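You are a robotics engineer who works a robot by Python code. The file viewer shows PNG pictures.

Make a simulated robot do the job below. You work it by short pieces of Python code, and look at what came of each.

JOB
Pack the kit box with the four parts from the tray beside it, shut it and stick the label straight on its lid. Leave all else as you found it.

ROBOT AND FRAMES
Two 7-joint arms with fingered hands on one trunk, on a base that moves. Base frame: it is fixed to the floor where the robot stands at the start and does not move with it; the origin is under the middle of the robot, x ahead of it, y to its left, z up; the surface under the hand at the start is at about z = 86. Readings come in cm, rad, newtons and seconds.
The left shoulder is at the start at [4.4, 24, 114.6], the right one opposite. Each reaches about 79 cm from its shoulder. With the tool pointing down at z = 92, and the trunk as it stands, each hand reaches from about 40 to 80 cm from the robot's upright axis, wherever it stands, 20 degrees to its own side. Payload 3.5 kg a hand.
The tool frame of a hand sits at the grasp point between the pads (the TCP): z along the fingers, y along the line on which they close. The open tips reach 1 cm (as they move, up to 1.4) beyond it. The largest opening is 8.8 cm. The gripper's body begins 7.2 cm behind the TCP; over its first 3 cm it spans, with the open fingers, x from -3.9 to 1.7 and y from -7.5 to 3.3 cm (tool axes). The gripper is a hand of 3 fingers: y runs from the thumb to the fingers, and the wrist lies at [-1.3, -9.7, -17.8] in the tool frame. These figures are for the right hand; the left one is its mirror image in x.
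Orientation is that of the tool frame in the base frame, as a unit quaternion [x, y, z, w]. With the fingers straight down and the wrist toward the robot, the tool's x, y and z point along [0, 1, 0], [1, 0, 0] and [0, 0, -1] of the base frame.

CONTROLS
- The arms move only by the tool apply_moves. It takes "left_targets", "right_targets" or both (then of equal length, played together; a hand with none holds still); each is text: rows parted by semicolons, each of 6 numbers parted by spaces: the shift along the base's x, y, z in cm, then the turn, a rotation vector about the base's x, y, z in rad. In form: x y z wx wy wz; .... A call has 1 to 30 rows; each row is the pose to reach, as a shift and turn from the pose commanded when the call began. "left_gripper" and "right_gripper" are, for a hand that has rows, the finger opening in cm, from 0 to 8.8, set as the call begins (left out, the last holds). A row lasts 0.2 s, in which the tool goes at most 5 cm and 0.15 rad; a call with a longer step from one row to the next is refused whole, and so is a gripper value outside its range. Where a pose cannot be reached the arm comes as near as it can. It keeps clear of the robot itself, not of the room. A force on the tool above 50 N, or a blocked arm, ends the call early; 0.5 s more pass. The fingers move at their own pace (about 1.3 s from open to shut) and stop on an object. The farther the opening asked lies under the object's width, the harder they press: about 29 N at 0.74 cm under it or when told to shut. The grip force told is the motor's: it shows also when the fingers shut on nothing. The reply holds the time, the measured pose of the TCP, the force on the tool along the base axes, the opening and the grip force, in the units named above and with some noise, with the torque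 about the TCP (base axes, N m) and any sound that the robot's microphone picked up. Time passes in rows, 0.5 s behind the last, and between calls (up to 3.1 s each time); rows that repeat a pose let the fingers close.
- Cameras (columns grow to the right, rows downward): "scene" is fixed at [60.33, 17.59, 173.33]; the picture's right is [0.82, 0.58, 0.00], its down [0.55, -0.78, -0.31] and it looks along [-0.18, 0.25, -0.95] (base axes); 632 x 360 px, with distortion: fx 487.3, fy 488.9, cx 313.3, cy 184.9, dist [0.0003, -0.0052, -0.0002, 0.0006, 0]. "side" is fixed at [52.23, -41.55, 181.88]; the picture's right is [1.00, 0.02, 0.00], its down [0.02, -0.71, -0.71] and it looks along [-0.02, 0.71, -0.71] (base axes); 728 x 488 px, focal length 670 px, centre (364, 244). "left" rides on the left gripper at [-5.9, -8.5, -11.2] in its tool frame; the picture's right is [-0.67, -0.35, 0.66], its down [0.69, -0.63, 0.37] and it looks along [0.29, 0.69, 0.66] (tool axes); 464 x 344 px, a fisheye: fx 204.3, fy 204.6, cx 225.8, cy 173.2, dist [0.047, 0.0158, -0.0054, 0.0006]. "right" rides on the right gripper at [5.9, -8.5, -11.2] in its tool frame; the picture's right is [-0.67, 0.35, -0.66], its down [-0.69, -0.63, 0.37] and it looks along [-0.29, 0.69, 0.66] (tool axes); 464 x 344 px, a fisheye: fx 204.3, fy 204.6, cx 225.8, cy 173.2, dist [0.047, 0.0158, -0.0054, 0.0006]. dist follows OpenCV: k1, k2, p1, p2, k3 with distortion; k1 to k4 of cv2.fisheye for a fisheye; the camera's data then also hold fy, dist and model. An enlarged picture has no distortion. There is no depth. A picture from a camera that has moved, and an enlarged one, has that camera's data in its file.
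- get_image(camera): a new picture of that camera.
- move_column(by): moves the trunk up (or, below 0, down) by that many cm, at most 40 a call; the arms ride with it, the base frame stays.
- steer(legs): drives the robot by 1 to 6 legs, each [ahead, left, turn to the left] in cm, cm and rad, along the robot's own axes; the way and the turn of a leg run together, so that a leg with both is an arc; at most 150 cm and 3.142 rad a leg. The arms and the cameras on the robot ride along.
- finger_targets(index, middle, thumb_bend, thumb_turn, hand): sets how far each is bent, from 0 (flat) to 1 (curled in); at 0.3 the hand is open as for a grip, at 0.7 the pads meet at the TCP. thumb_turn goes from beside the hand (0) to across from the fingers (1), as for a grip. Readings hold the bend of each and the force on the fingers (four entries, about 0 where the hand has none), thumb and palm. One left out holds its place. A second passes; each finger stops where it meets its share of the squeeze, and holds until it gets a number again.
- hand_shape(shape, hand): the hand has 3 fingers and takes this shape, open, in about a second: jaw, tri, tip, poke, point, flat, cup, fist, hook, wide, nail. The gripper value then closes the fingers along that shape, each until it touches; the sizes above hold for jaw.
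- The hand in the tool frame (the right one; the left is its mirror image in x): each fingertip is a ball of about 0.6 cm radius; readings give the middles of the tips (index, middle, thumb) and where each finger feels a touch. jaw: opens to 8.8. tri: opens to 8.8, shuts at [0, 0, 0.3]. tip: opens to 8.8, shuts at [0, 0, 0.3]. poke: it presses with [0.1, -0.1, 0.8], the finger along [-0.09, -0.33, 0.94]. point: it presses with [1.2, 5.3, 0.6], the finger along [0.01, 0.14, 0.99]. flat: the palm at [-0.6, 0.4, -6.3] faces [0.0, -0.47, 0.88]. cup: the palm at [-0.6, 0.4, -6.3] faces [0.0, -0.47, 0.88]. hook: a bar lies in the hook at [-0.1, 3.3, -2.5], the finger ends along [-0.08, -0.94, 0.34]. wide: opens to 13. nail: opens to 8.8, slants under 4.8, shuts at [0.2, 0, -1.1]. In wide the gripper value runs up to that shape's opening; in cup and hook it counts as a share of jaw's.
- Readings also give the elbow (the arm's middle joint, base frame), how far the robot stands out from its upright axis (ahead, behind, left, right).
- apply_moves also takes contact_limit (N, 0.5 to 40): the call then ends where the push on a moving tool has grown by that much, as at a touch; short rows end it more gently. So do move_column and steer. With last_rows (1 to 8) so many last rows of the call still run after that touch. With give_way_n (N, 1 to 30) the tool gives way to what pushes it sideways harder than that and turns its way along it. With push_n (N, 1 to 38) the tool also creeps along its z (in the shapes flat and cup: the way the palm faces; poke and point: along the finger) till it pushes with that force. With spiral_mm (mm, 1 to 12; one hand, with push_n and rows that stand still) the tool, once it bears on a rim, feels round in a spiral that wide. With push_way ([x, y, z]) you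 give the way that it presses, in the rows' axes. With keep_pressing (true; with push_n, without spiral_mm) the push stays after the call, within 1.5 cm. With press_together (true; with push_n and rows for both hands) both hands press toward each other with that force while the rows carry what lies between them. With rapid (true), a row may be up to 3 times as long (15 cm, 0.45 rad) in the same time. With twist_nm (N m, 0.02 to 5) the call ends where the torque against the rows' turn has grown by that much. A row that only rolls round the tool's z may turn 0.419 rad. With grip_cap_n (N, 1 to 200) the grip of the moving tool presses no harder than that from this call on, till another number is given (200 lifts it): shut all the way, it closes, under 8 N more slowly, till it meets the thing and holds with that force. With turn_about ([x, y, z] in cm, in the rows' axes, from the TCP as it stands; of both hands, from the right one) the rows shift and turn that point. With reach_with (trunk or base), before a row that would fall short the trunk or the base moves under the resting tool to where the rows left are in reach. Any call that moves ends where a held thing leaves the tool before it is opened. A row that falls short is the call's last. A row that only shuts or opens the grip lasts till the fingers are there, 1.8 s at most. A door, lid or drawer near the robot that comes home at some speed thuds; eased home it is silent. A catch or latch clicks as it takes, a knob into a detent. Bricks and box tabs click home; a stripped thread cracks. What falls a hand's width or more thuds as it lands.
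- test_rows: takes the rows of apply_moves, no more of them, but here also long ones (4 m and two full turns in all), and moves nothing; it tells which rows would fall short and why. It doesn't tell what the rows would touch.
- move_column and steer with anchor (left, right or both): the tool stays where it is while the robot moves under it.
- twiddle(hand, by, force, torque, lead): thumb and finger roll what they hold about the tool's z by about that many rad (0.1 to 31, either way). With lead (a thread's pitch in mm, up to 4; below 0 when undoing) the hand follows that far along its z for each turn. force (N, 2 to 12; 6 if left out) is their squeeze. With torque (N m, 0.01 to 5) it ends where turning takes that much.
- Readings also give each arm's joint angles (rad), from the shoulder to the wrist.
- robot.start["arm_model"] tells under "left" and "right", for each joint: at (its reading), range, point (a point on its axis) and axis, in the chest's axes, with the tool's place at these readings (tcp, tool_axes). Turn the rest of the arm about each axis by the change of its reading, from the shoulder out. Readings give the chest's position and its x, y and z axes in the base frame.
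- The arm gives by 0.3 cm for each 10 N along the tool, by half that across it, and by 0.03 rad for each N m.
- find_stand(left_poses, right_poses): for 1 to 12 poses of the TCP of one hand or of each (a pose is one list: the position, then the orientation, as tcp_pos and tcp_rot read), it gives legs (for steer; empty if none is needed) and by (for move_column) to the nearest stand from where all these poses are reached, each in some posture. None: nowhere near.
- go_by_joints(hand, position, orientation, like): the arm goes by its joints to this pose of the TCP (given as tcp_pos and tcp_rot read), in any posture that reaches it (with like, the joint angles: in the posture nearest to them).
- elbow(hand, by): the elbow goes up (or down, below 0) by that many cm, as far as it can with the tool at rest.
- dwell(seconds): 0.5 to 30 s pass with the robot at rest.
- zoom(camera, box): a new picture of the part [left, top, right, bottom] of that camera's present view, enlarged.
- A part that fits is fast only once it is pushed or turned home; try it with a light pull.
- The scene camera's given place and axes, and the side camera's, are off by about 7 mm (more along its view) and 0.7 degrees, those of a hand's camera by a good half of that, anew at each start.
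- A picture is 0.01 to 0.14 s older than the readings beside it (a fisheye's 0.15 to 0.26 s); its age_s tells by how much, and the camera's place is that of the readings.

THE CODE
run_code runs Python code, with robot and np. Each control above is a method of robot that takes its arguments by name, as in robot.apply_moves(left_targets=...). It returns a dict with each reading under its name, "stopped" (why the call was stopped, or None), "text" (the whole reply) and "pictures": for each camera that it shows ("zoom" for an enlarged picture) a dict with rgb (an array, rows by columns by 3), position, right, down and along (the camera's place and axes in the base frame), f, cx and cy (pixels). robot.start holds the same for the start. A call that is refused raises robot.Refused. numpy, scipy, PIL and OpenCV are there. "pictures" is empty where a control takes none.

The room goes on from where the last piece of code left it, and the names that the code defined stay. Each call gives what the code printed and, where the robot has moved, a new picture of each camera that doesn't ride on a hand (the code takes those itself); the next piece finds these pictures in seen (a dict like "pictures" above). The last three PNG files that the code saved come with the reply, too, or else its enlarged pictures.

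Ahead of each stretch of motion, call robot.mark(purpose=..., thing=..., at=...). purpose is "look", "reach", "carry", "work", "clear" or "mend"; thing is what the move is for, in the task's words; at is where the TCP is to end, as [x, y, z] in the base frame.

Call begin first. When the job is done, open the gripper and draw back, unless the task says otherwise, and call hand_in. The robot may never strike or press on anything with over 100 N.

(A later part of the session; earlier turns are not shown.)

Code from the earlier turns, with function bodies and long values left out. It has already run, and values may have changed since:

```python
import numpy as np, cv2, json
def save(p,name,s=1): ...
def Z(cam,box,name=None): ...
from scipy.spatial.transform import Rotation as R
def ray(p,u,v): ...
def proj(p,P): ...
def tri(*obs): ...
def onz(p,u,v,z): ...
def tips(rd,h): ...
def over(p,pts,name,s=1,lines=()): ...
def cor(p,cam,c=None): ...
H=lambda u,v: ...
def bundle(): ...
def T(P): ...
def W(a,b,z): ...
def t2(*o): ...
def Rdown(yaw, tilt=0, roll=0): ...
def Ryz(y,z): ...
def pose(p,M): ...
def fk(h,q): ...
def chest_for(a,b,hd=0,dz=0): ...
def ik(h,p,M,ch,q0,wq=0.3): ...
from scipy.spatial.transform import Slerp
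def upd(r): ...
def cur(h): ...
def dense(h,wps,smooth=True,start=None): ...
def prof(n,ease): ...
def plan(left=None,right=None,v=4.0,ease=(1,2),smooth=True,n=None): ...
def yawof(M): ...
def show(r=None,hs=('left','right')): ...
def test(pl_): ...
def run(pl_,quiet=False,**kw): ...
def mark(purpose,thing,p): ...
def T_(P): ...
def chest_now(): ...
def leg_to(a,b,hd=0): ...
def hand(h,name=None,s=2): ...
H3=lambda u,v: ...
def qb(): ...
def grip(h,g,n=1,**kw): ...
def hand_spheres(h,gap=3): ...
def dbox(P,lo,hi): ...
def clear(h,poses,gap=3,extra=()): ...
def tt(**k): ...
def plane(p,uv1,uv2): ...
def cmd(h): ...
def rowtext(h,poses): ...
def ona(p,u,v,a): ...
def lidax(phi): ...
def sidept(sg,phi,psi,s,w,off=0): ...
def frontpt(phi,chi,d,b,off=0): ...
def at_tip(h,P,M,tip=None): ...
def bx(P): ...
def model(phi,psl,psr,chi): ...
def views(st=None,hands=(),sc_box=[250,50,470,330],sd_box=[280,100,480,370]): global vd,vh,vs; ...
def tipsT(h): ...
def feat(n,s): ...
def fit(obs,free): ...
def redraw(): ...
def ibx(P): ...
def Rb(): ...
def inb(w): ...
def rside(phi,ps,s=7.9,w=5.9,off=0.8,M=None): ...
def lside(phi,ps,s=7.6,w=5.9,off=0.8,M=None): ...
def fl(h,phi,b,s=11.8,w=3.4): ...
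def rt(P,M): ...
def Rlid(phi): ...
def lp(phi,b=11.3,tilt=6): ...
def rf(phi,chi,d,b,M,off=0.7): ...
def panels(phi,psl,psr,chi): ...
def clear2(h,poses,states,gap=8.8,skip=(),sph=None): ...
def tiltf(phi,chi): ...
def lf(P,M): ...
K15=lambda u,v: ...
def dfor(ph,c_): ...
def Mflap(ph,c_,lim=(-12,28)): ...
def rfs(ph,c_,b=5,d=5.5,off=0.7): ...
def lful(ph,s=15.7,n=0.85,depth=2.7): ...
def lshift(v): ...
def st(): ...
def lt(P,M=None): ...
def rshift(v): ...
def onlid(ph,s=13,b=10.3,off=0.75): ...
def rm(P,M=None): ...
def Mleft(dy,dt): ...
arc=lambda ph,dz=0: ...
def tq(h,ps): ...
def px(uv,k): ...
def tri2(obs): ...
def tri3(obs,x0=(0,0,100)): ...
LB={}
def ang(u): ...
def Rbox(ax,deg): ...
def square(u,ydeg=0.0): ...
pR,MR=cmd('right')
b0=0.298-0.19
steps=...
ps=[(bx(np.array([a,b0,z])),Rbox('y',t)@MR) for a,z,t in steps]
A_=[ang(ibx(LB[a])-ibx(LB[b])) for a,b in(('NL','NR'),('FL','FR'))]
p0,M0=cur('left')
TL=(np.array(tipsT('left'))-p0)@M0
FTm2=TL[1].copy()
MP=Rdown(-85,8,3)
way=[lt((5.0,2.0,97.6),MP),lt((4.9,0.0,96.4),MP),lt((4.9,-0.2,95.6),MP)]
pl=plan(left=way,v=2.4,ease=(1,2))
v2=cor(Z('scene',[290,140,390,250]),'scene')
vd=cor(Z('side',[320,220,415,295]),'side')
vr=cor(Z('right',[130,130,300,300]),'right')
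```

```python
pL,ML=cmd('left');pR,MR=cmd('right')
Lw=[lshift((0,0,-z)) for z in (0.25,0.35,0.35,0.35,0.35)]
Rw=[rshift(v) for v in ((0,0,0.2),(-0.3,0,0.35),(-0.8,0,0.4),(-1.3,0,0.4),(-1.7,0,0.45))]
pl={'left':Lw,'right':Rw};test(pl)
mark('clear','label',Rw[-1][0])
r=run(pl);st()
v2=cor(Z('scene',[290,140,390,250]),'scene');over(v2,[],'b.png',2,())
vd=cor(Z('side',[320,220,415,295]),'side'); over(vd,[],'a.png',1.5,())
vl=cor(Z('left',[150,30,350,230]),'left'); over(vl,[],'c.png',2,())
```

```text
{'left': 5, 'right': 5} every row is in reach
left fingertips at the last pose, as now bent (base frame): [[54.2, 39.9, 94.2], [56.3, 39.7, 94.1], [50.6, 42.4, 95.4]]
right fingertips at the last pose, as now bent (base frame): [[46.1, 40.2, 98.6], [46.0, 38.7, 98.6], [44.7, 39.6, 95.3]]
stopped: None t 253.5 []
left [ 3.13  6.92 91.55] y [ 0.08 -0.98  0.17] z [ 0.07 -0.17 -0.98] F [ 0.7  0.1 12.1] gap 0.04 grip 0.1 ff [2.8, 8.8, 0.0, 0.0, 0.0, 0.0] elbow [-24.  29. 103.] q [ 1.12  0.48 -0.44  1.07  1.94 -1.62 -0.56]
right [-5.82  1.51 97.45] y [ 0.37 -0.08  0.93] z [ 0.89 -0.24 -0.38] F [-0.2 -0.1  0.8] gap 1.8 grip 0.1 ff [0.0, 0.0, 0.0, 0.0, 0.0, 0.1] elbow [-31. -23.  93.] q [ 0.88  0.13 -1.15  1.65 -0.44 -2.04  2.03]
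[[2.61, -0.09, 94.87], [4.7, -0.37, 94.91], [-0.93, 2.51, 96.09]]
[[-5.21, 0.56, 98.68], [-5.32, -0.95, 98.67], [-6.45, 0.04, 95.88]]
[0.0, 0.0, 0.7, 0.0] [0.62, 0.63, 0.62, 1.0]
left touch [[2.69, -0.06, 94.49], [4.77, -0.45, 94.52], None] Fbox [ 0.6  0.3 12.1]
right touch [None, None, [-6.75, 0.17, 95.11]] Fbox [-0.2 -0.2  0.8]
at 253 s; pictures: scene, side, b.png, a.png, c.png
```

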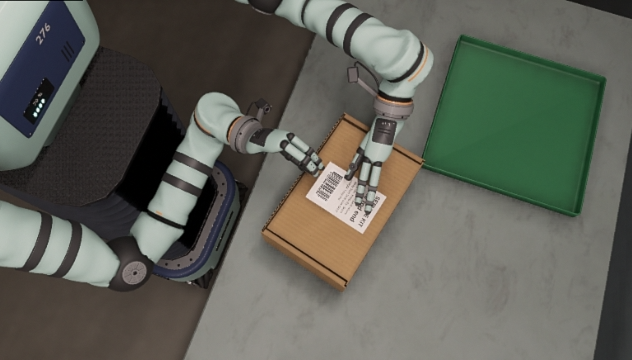

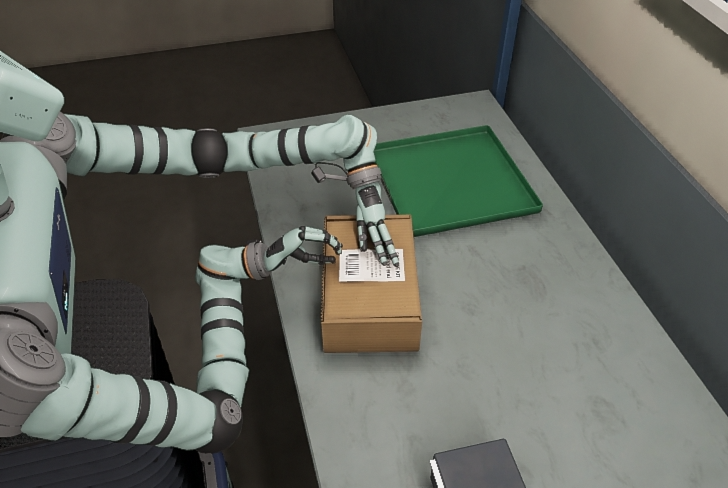

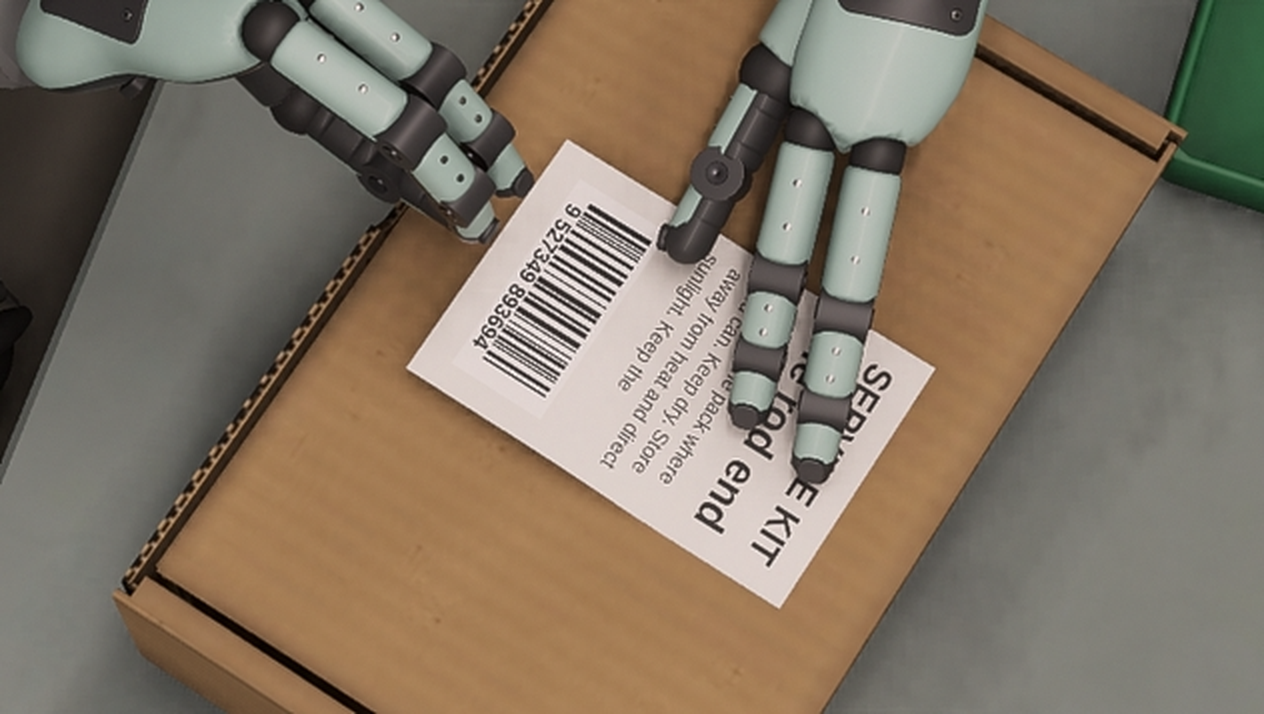

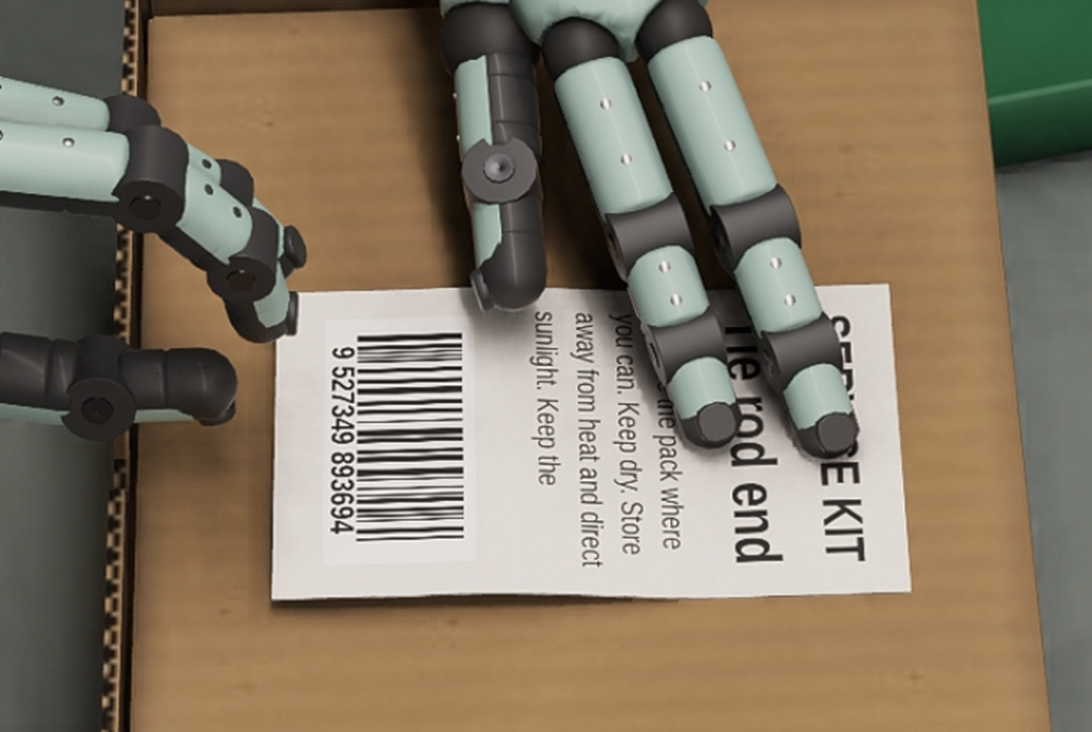

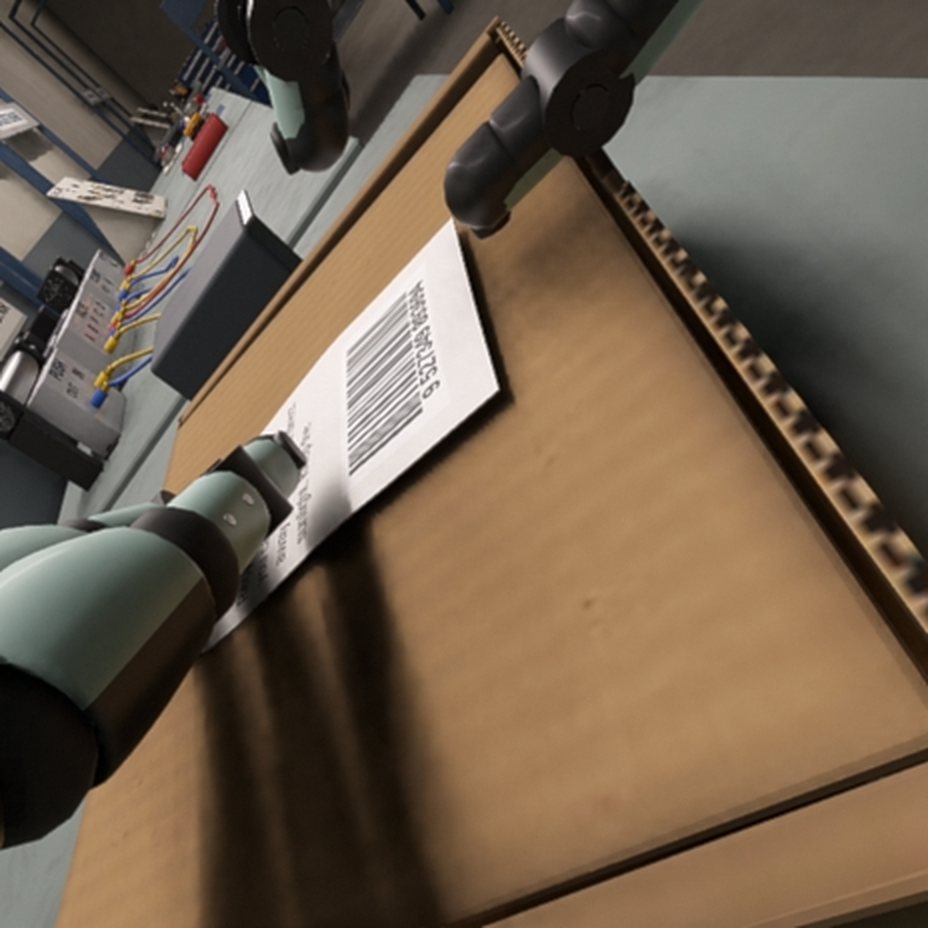

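```python
pR,MR=cmd('right');print(ibx(pR))
MH=Rdown(15,40)
Sl=Slerp([0,1],R.from_matrix([MR,MH]))
fin=rm((-4.8,-8.6,96.2),MH)
way=[(bx(np.array([-8.6,-2.2,100.6])),Sl([0.2]).as_matrix()[0]),(bx(np.array([-10.2,-7.0,99.0])),Sl([0.7]).as_matrix()[0]),fin]
pl=plan(right=way,v=2.8,ease=(0,1));pl['right']+=[rm((-4.8,-8.6,z),MH) for z in (95.3,94.8,94.45)];test(pl)
for i,(p,M) in enumerate(pl['right']):
    g=min(8.8,1.8+1.4*(i+1));print(g,[ibx(p+M@np.array(t)).round(1).tolist() for t in ((0.5,g/2+.6,.3),(-.9,g/2+.6,.3),(0,-g/2-.6,.2),(0,-g/4-2.1,-3.5))])
```

```text
[-6.27823895e+00  6.95604339e-02  9.73720716e+01]
{'right': 12} every row is in reach
right fingertips at the last pose, as now bent (base frame): [[44.0, 30.8, 92.1], [44.7, 29.5, 92.1], [42.2, 29.1, 90.2]]
3.2 [[-6.4, -0.4, 101.3], [-6.3, -1.8, 101.4], [-8.3, -1.1, 97.4], [-11.9, -1.3, 98.3]]
4.6 [[-7.1, -1.6, 103.0], [-7.0, -3.0, 103.0], [-9.9, -2.6, 97.9], [-13.3, -2.9, 99.4]]
5.999999999999999 [[-7.4, -2.6, 103.3], [-7.2, -4.0, 103.4], [-11.1, -4.0, 97.3], [-14.2, -4.5, 99.2]]
7.3999999999999995 [[-7.5, -3.6, 103.4], [-7.2, -4.9, 103.5], [-12.2, -5.6, 96.5], [-15.0, -6.1, 98.9]]
8.8 [[-7.2, -4.4, 103.2], [-6.8, -5.8, 103.3], [-13.1, -7.1, 95.5], [-15.4, -7.7, 98.4]]
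8.8 [[-7.0, -5.4, 102.3], [-6.5, -6.7, 102.3], [-13.1, -8.5, 95.0], [-15.2, -9.3, 98.0]]
8.8 [[-6.5, -6.3, 100.1], [-5.9, -7.6, 100.1], [-12.8, -9.9, 93.2], [-14.7, -10.8, 96.3]]
8.8 [[-5.9, -7.1, 97.5], [-5.2, -8.3, 97.5], [-12.3, -11.1, 90.9], [-14.0, -12.0, 94.2]]
8.8 [[-5.5, -7.4, 96.2], [-4.8, -8.6, 96.2], [-12.0, -11.6, 89.8], [-13.6, -12.5, 93.1]]
8.8 [[-5.5, -7.4, 95.3], [-4.8, -8.6, 95.3], [-12.0, -11.6, 88.9], [-13.6, -12.5, 92.2]]
8.8 [[-5.5, -7.4, 94.8], [-4.8, -8.6, 94.8], [-12.0, -11.6, 88.4], [-13.6, -12.5, 91.7]]
8.8 [[-5.5, -7.4, 94.4], [-4.8, -8.6, 94.4], [-12.0, -11.6, 88.1], [-13.6, -12.5, 91.4]]
at 253 s; pictures: scene, side
```

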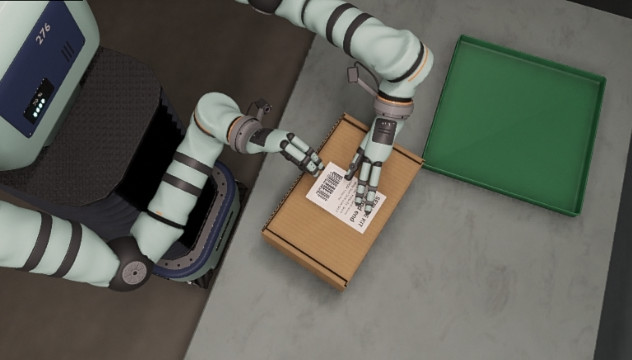

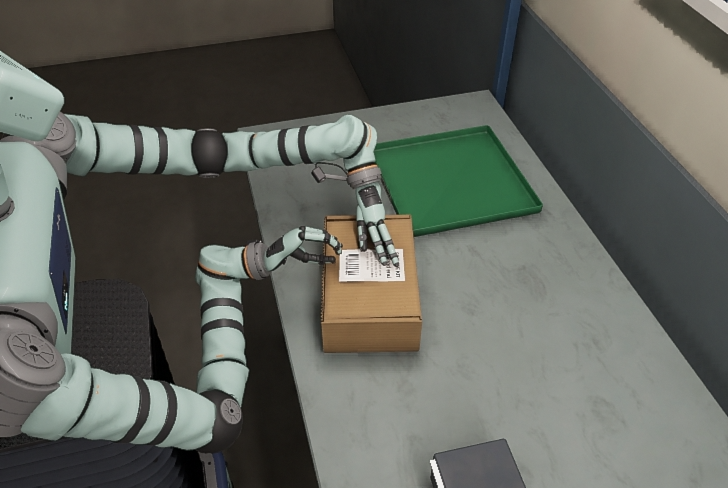

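```python
pl['right'][-1]=rm((-4.8,-8.6,94.3),MH)
mark('reach','lid of the kit box',pl['right'][-1][0])
r=run(pl,right_gripper=8.8);st()
pL,ML=cmd('left');t0=ibx(pL+ML@FTm2);print(t0)
zl=lambda a: 93.95-0.032*(4.9-a)
ps=[lt((4.9,b,zl(4.9)),ML) for b in (-0.8,-1.9,-2.8,-2.4,-1.0,0.5,2.0,2.8)]
test({'left':ps})
mark('work','label',ps[-1][0])
r=run({'left':ps});show(None,('right',));st()
v2=cor(Z('scene',[290,140,390,250]),'scene');over(v2,[],'b.png',2,())
vd=cor(Z('side',[320,220,415,295]),'side'); over(vd,[],'a.png',1.5,())
```

```text
stopped: None t 256.4 []
right [-10.7   -7.57  91.46] y [0.74 0.2  0.65] z [ 0.63  0.17 -0.76] F [-0.2 -0.1  4.1] gap 8.2 grip 0.0 ff [2.8, 2.0, 0.0, 0.0, 0.0, 0.0] elbow [-34. -42.  96.] q [ 0.73  0.76 -1.07  2.28  0.03 -1.48  1.75]
[[2.67, -0.03, 94.97], [4.93, -0.22, 95.01], [-0.85, 2.53, 96.26]]
[[-5.46, -7.58, 94.58], [-4.71, -8.76, 94.69], [-11.93, -11.75, 88.1]]
[0.01, 0.0, 0.7, 0.0] [0.29, 0.29, 0.36, 0.97]
left touch [[2.74, -0.06, 94.64], [4.84, -0.3, 94.59], None] Fbox [ 0.1 -0.  12.4]
right touch [[-5.44, -7.54, 94.21], [-4.64, -8.69, 94.21], None] Fbox [-0.2 -0.2  4.1]
[ 4.89324528 -0.21598014 93.89383442]
{'left': 8} every row is in reach
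left fingertips at the last pose, as now bent (base frame): [[54.1, 42.9, 94.0], [56.2, 42.9, 93.9], [50.5, 45.4, 95.4]]
stopped: None t 259.1 []
left [ 3.99  9.7  91.55] y [ 0.08 -0.98  0.16] z [ 0.07 -0.16 -0.98] F [-2.3 -2.4 10.3] gap 8.04 grip 0.0 ff [0.5, 9.4, 0.1, 0.0, 0.1, 0.0] elbow [-24.  30. 103.] q [ 1.14  0.51 -0.41  1.    1.98 -1.67 -0.62]
right [-10.6   -7.55  91.47] y [0.73 0.2  0.65] z [ 0.63  0.17 -0.76] F [2.2 1.8 7.8] gap 7.99 grip 0.2 ff [2.3, 4.7, 0.0, 0.0, 0.0, 0.1] elbow [-34. -42.  96.] q [ 0.73  0.76 -1.07  2.28  0.02 -1.48  1.75]
[[2.78, 2.78, 94.95], [4.49, 2.42, 94.86], [-0.8, 5.39, 96.06]]
[[-5.49, -7.57, 94.49], [-4.69, -8.82, 94.51], [-11.83, -11.7, 88.1]]
[0.0, 0.0, 0.7, 0.0] [0.31, 0.3, 0.36, 0.97]
left touch [[2.75, 2.82, 94.51], [4.51, 2.34, 94.52], None] Fbox [-1.6 -2.8 10.3]
right touch [[-5.41, -7.64, 94.13], [-4.62, -8.73, 94.02], None] Fbox [1.7 2.2 7.8]
at 260 s; pictures: scene, side, b.png, a.png
```

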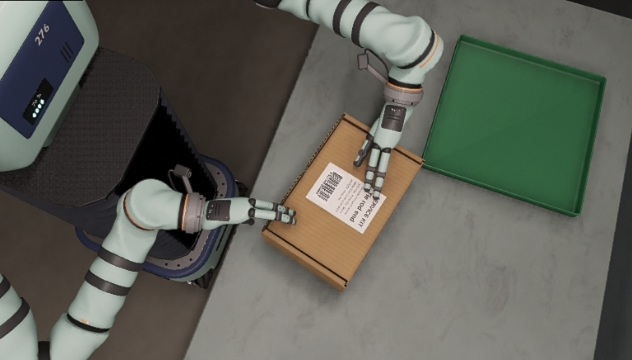

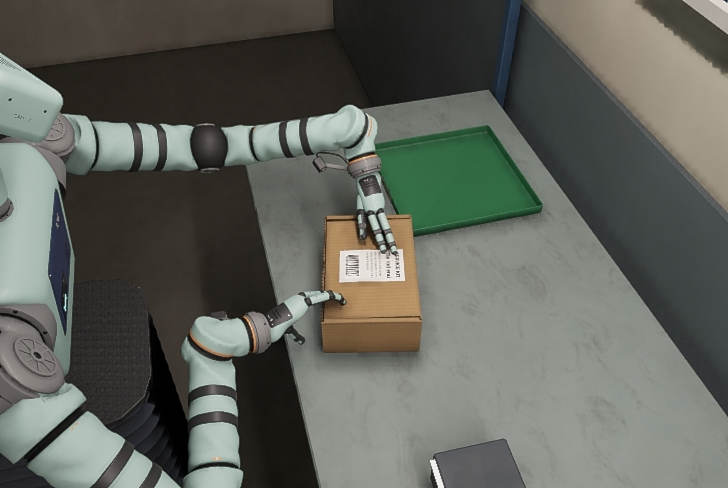

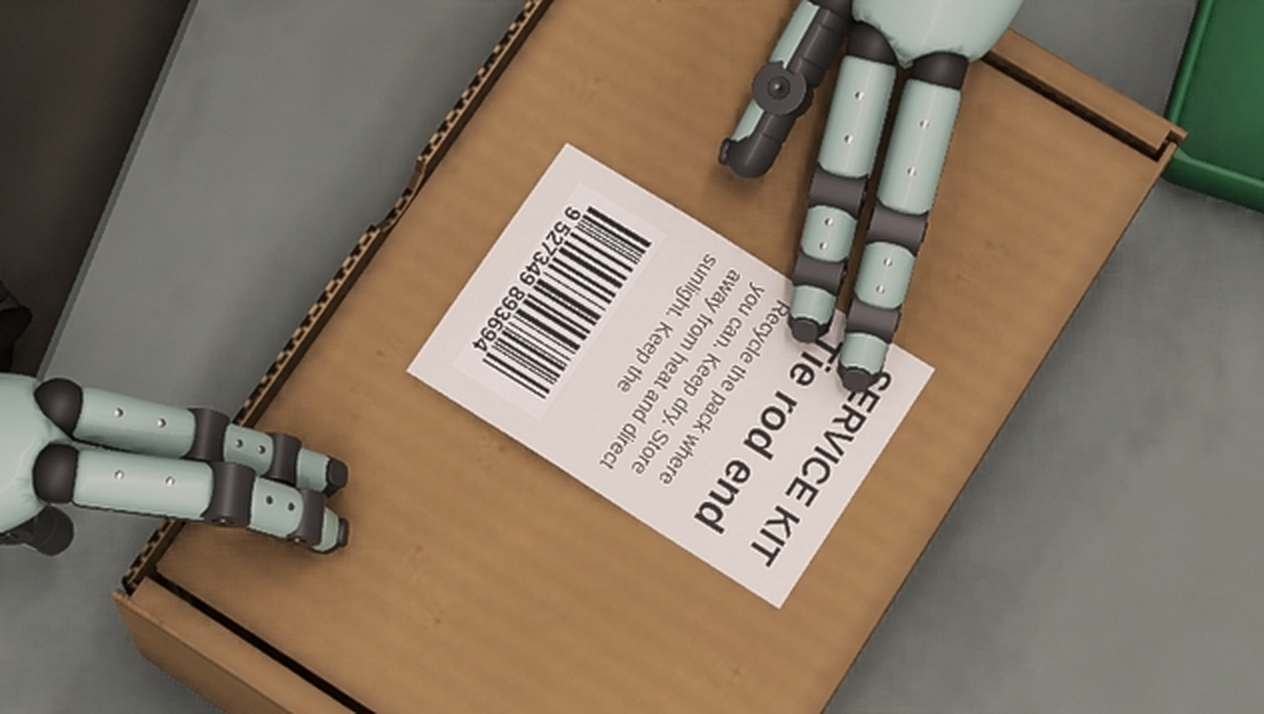

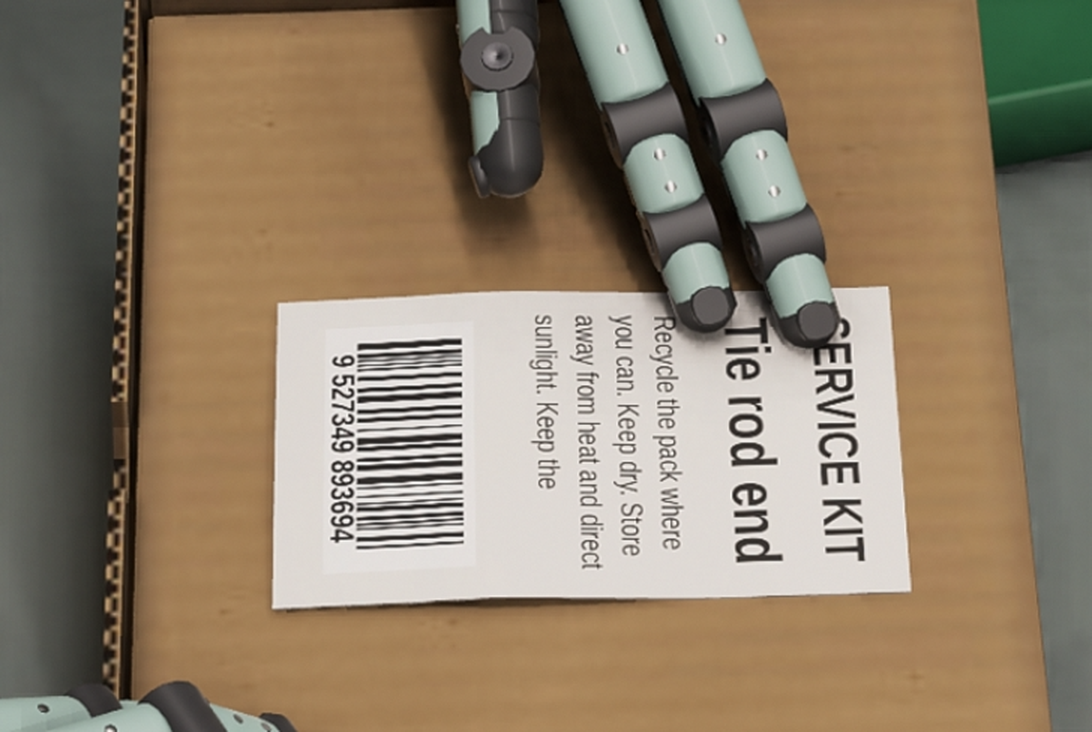

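```python
pL,ML=cmd('left')
path=[(4.0,2.8),(2.6,2.8),(1.2,2.7),(0.6,2.0),(0.6,0.5),(0.6,-1.0),(0.6,-2.3),(0.0,-2.8),(-1.3,-2.8),(-2.5,-2.7),(-3.0,-2.0),(-3.0,-0.5),(-3.0,1.0),(-3.0,2.3),(-3.0,2.9)]
ps=[lt((a,b,zl(a)),ML) for a,b in path]
test({'left':ps})
mark('work','label',ps[-1][0])
r=run({'left':ps});show(None,('right',));st()
v2=cor(Z('scene',[290,140,390,250]),'scene');over(v2,[],'b.png',2,())
vd=cor(Z('side',[320,220,415,295]),'side'); over(vd,[],'a.png',1.5,())
vl=cor(Z('left',[130,30,330,230]),'left'); over(vl,[],'c.png',2,())
```

```text
{'left': 15} every row is in reach
left fingertips at the last pose, as now bent (base frame): [[46.1, 42.8, 94.0], [48.2, 42.7, 93.8], [42.4, 45.2, 95.4]]
stopped: None t 265.9 []
left [-4.06 11.66 91.4 ] y [ 0.08 -0.98  0.16] z [ 0.07 -0.15 -0.99] F [-3.2 -2.9  8.4] gap 0.0 grip 0.1 ff [0.4, 7.7, 0.0, 0.1, 0.1, 0.0] elbow [-29.  37. 100.] q [ 0.89  0.69 -0.42  1.51  2.01 -1.62 -0.41]
right [-10.7   -7.43  91.71] y [0.73 0.2  0.66] z [ 0.63  0.17 -0.75] F [0.6 1.8 9. ] gap 7.95 grip 0.1 ff [8.1, 1.3, 0.1, 0.0, 0.0, 0.0] elbow [-34. -42.  96.] q [ 0.73  0.76 -1.07  2.28  0.02 -1.48  1.75]
[[-5.49, 2.7, 94.67], [-3.86, 2.25, 94.64], [-9.07, 5.29, 95.88]]
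[[-5.7, -7.56, 94.55], [-4.79, -8.63, 94.69], [-11.94, -11.61, 88.32]]
[0.0, 0.0, 0.7, 0.0] [0.34, 0.3, 0.36, 0.97]
left touch [[-5.37, 2.65, 94.18], [-3.87, 2.14, 94.28], None] Fbox [-2.3 -3.6  8.4]
right touch [[-5.77, -7.6, 94.21], [-4.76, -8.69, 94.28], None] Fbox [0.2 1.9 9. ]
at 267 s; pictures: scene, side, b.png, a.png, c.png
```

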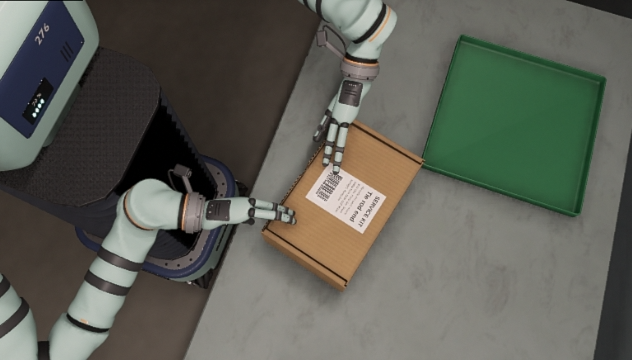

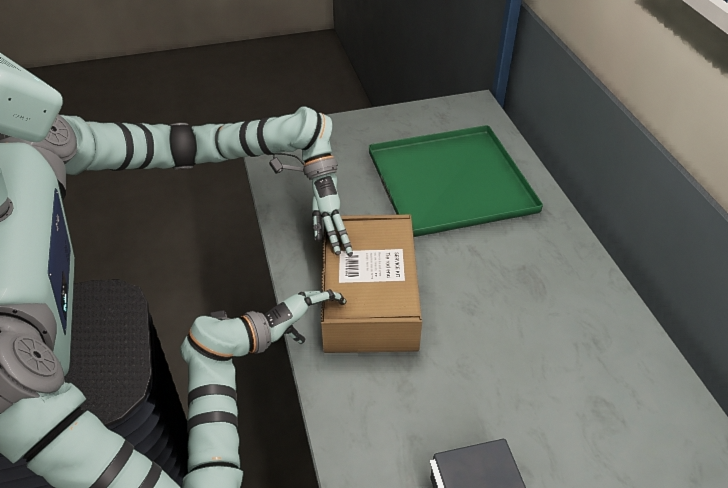

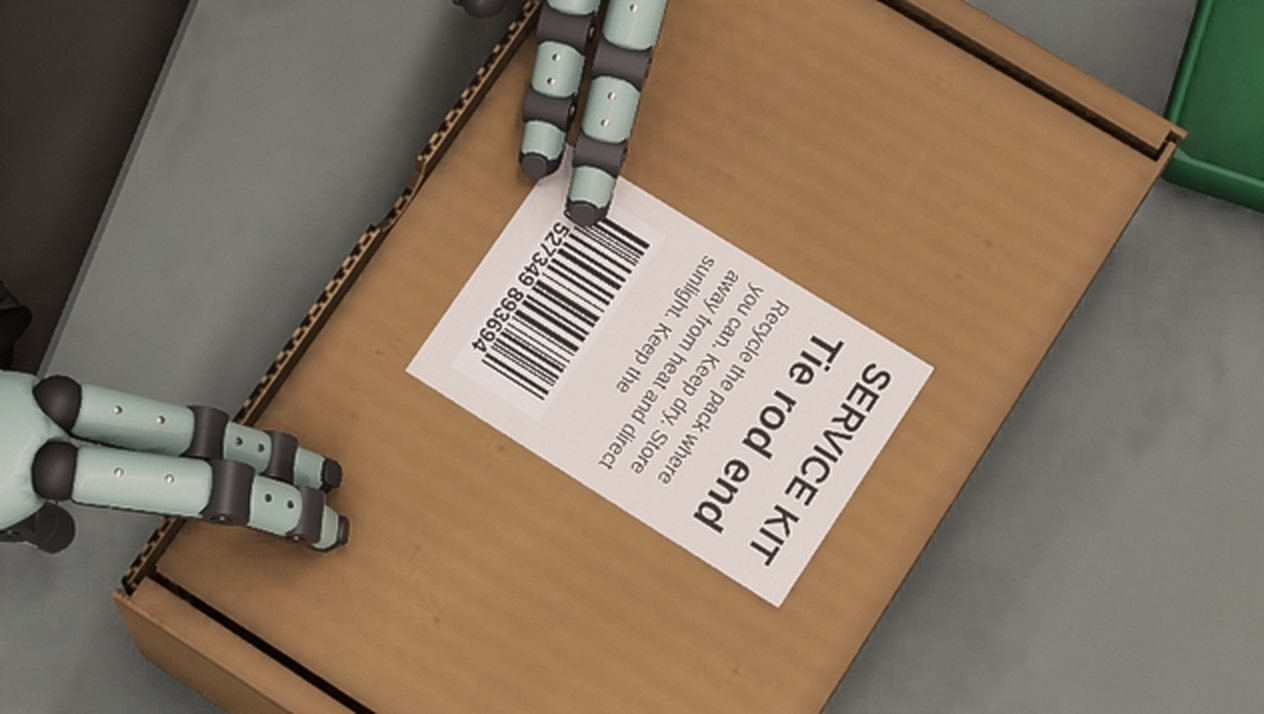

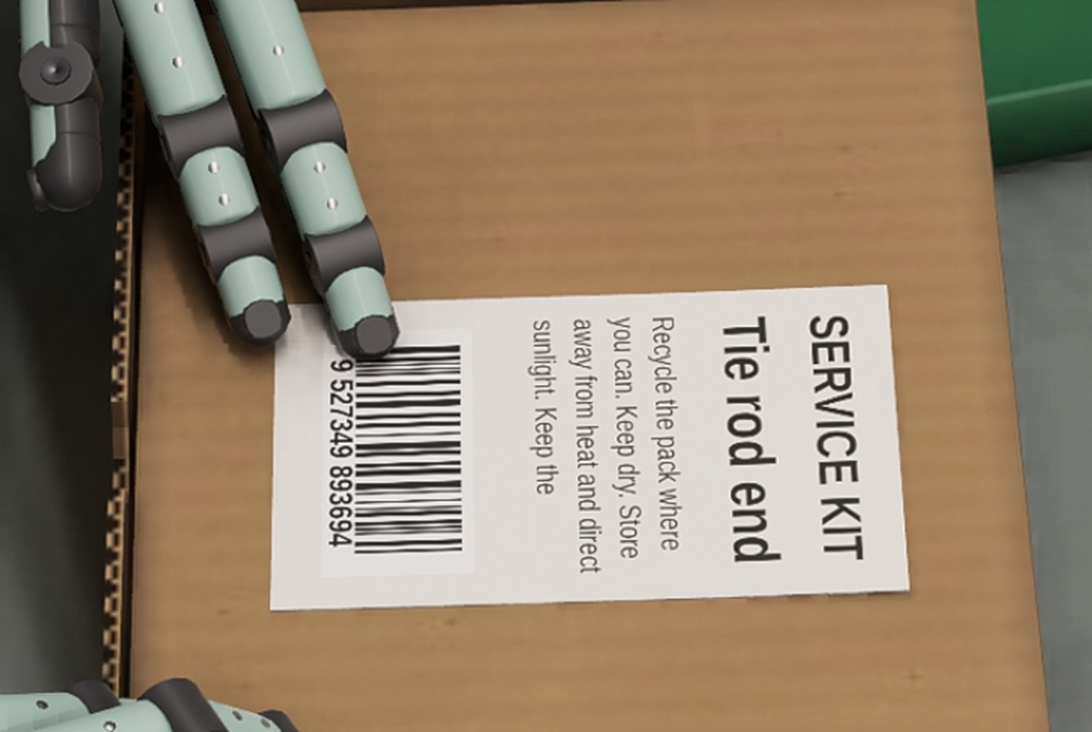

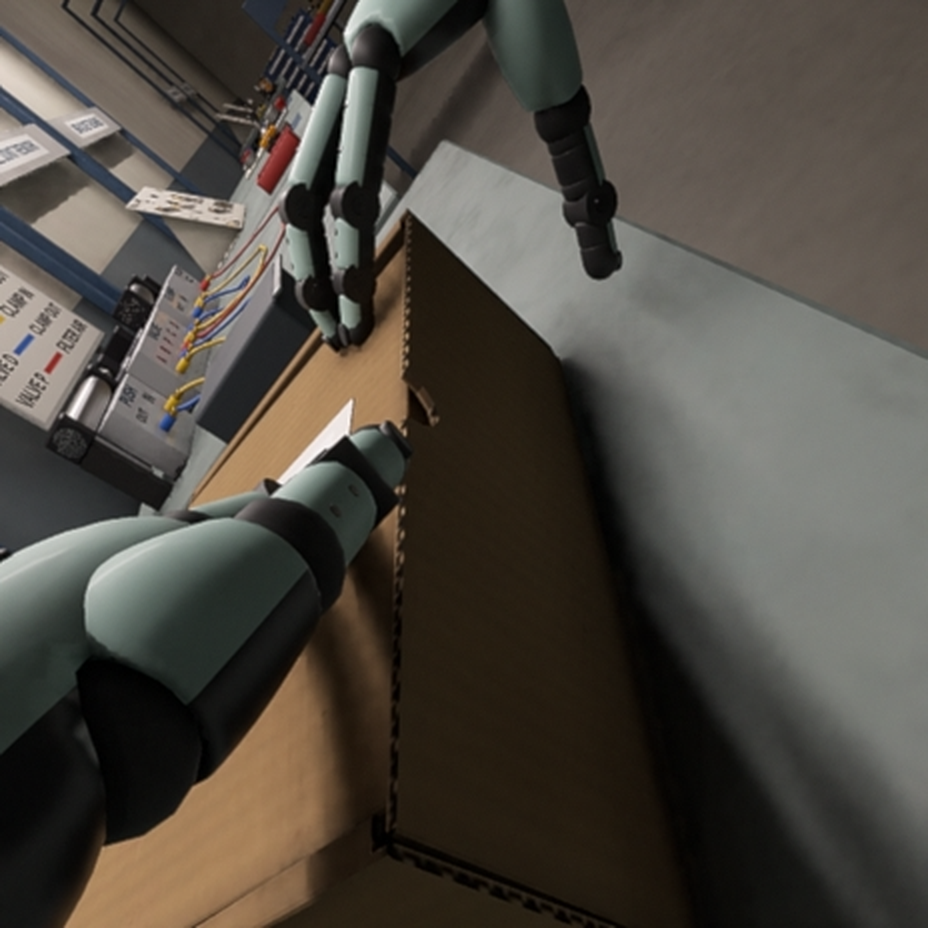

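```python
vd0=cor(Z('side',[365,245,410,288]),'side'); over(vd0,[],'c.png',1.5,())
pL,ML=cmd('left')
ps=[lshift(v) for v in ((0,0,0.7),(0,0.2,1.7),(0,1.4,3.2),(0,3.2,4.5),(0,4.4,5.0))]
mark('clear','label',ps[-1][0])
r=run({'left':ps});st()
vd=cor(Z('side',[330,240,415,290]),'side'); over(vd,[],'a.png',1.5,())
vl=cor(Z('left',[130,30,330,230]),'left'); over(vl,[],'b.png',2,())
```

```text
stopped: None t 272.6 []
left [-2.66 16.39 96.08] y [ 0.09 -0.99  0.14] z [ 0.06 -0.13 -0.99] F [-0.7 -0.2  0.2] gap 0.0 grip 0.0 ff [0.0, 0.0, 0.1, 0.0, 0.0, 0.0] elbow [-29.  39. 103.] q [ 0.97  0.81 -0.4   1.46  2.17 -1.73 -0.38]
[[-5.21, 7.57, 99.18], [-3.13, 7.39, 98.95], [-8.79, 10.12, 100.48]]
[[-5.73, -7.59, 94.56], [-4.75, -8.67, 94.76], [-11.93, -11.56, 88.33]]
[0.0, 0.0, 0.7, 0.0] [0.34, 0.3, 0.36, 0.97]
left touch [[-5.09, 7.53, 98.69], [-3.59, 7.02, 98.75], None] Fbox [-0.6 -0.4  0.2]
right touch [[-5.79, -7.58, 94.21], [-4.77, -8.62, 94.26], None] Fbox [ 0.4 -1.9  9.6]
at 273 s; pictures: scene, side, c.png, a.png, b.png
```

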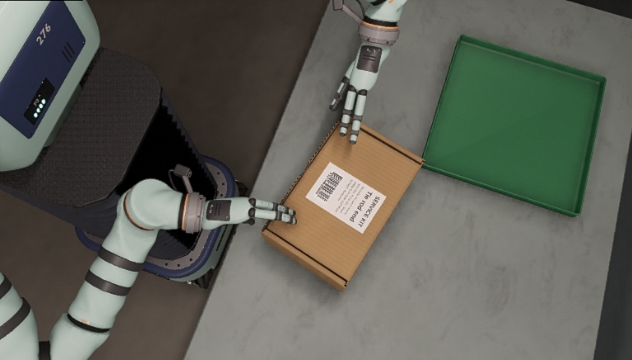

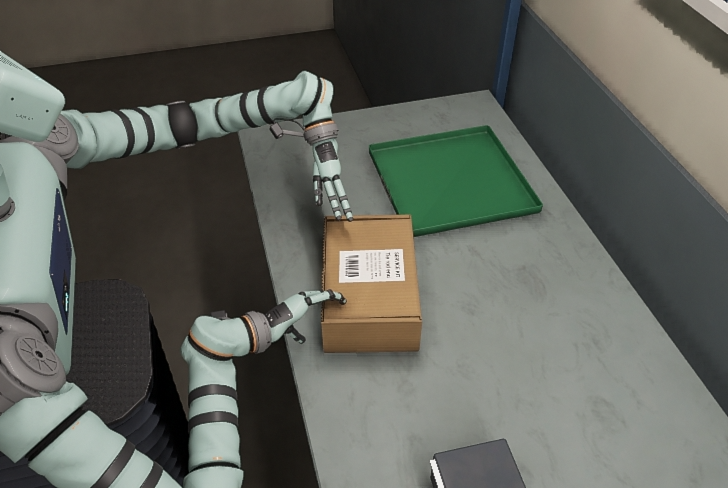

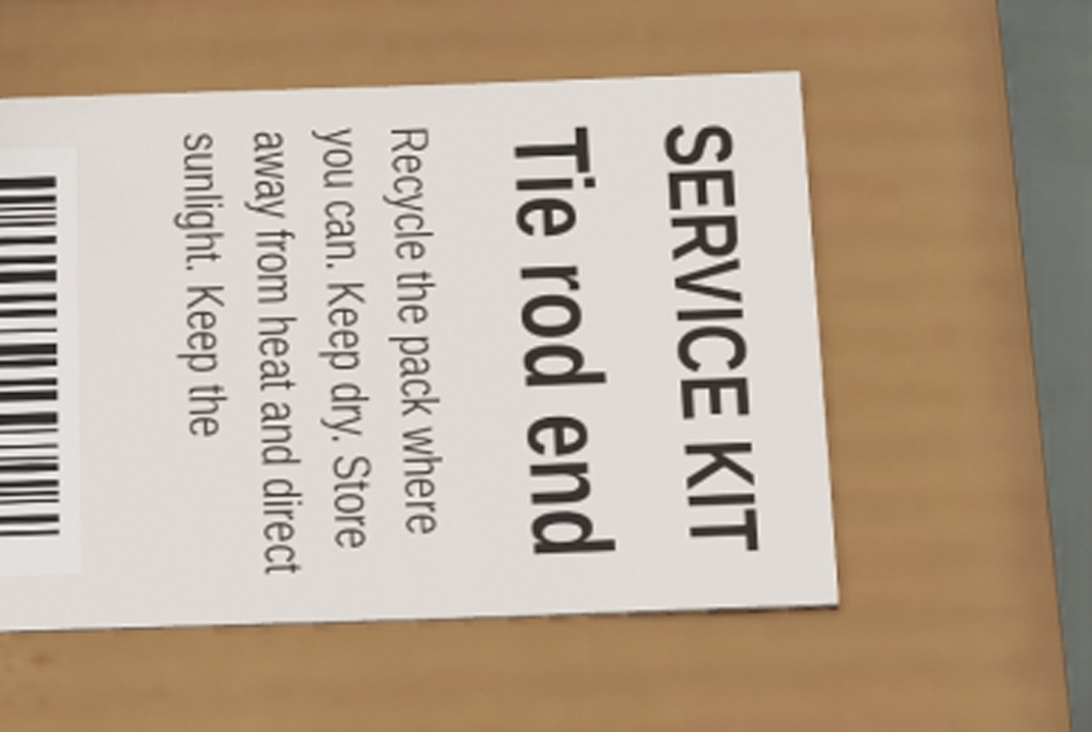

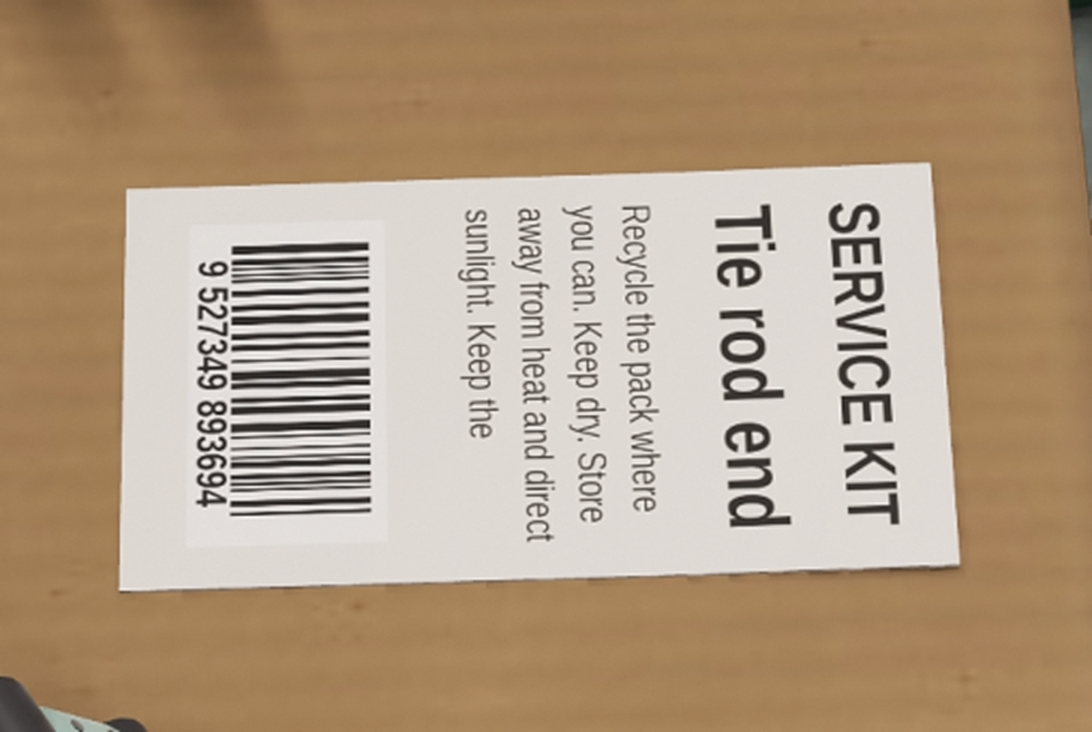

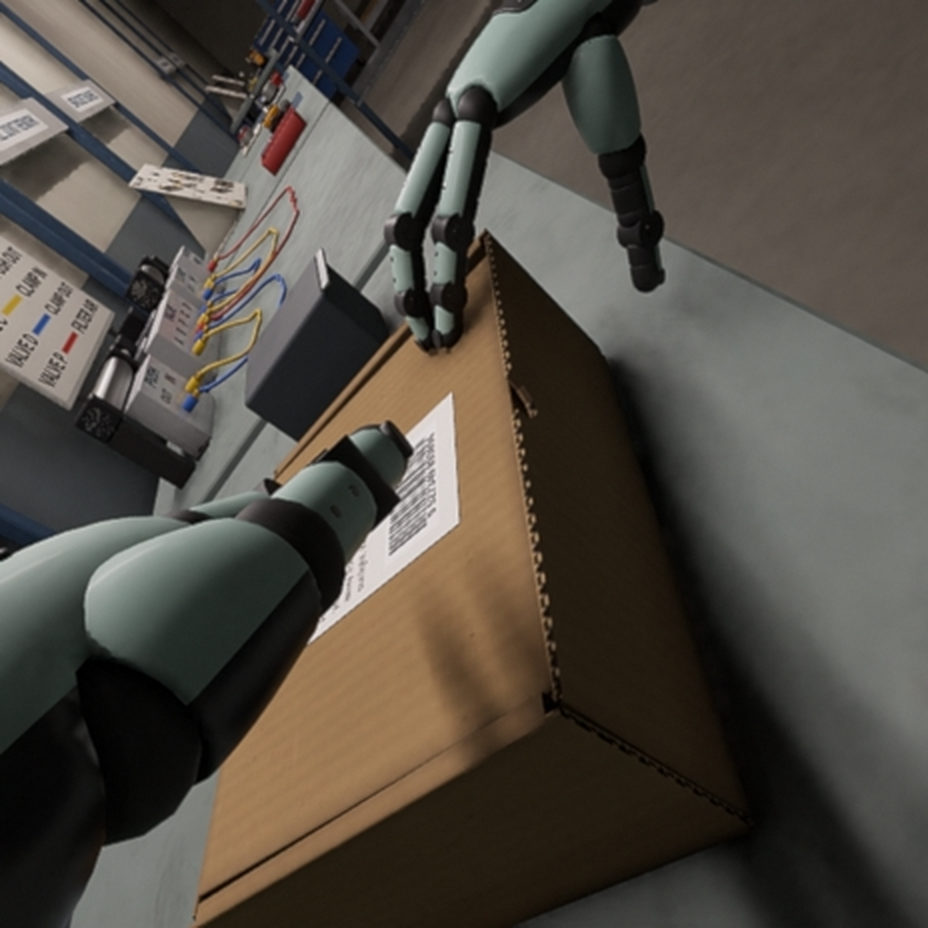

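```python
v2=cor(Z('scene',[300,155,392,240]),'scene');over(v2,[],'b.png',2,())
vd=cor(Z('side',[320,220,415,295]),'side'); over(vd,[],'a.png',1.5,())
def quad(p):
    im=p['rgb'].astype(float);g=im[...,2]
    m=((g>165)&(np.abs(im[...,0]-im[...,2])<35)).astype(np.uint8)
    m=cv2.morphologyEx(m,cv2.MORPH_CLOSE,np.ones((9,9),np.uint8))
    cs,_=cv2.findContours(m,cv2.RETR_EXTERNAL,cv2.CHAIN_APPROX_NONE);c=max(cs,key=cv2.contourArea)
    q=cv2.approxPolyDP(c,12,True)[:,0].astype(float);c=c[:,0].astype(float);Ls=[]
    for i in range(4):
        a,b=q[i],q[(i+1)%4];d=(b-a)/np.linalg.norm(b-a);t=(c-a)@d;n=np.array([-d[1],d[0]]);sel=(np.abs((c-a)@n)<5)&(t>10)&(t<np.linalg.norm(b-a)-10)
        P=c[sel];mu=P.mean(0);v=np.linalg.svd(P-mu)[2][0];Ls.append((mu,v))
    out=[]
    for i in range(4):
        (m1,v1),(m2,v2_)=Ls[i-1],Ls[i];s=np.linalg.solve(np.c_[v1,-v2_],m2-m1);out.append(m1+s[0]*v1)
    return out
Qs,Qd=quad(v2),quad(vd)
Ps=[ibx(T_(onz(v2,*q,94.5))) for q in Qs];Pd=[ibx(T_(onz(vd,*q,94.5))) for q in Qd]
for q,P in zip(Qs,Ps):
    j=int(np.argmin([np.linalg.norm(P-x) for x in Pd]));X,res=tri3([(v2,1,q),(vd,1,Qd[j])]);n=('F' if P[0]>0 else 'N')+('L' if P[1]>0 else 'R');LB[n]=X;print(n,ibx(X).round(2),res,(Qd[j]*1.5).round(1))
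for a,b in(('NL','NR'),('FL','FR')): print(a,b,np.round(ang(ibx(LB[a])-ibx(LB[b])),2))
for a,b in(('FL','NL'),('FR','NR')): d=ibx(LB[a])-ibx(LB[b]);print(a,b,np.degrees(np.arctan2(d[1],d[0])).round(2),np.linalg.norm(d).round(2))
vd0=cor(Z('side',[385,265,415,290]),'side'); over(vd0,[],'c.png',1.5,())
```

```text
NL [-5.27  3.59 94.45] [-0.4 -0.5  0.4  0.1] [276.5 305.6]
NR [-5.33 -3.88 94.4 ] [-0.4 -0.4  0.3  0.1] [270.7 609. ]
FR [ 5.99 -3.96 94.73] [ 0.2  0.2 -0.2 -0. ] [908.1 589.5]
FL [ 6.04  3.54 94.78] [-0. -0.  0.  0.] [885.6 285.7]
NL NR [-0.42  0.36  7.48]
FL FR [-0.32  0.39  7.5 ]
FL NL -0.27 11.31
FR NR -0.36 11.33
at 277 s; pictures: b.png, a.png, c.png
```

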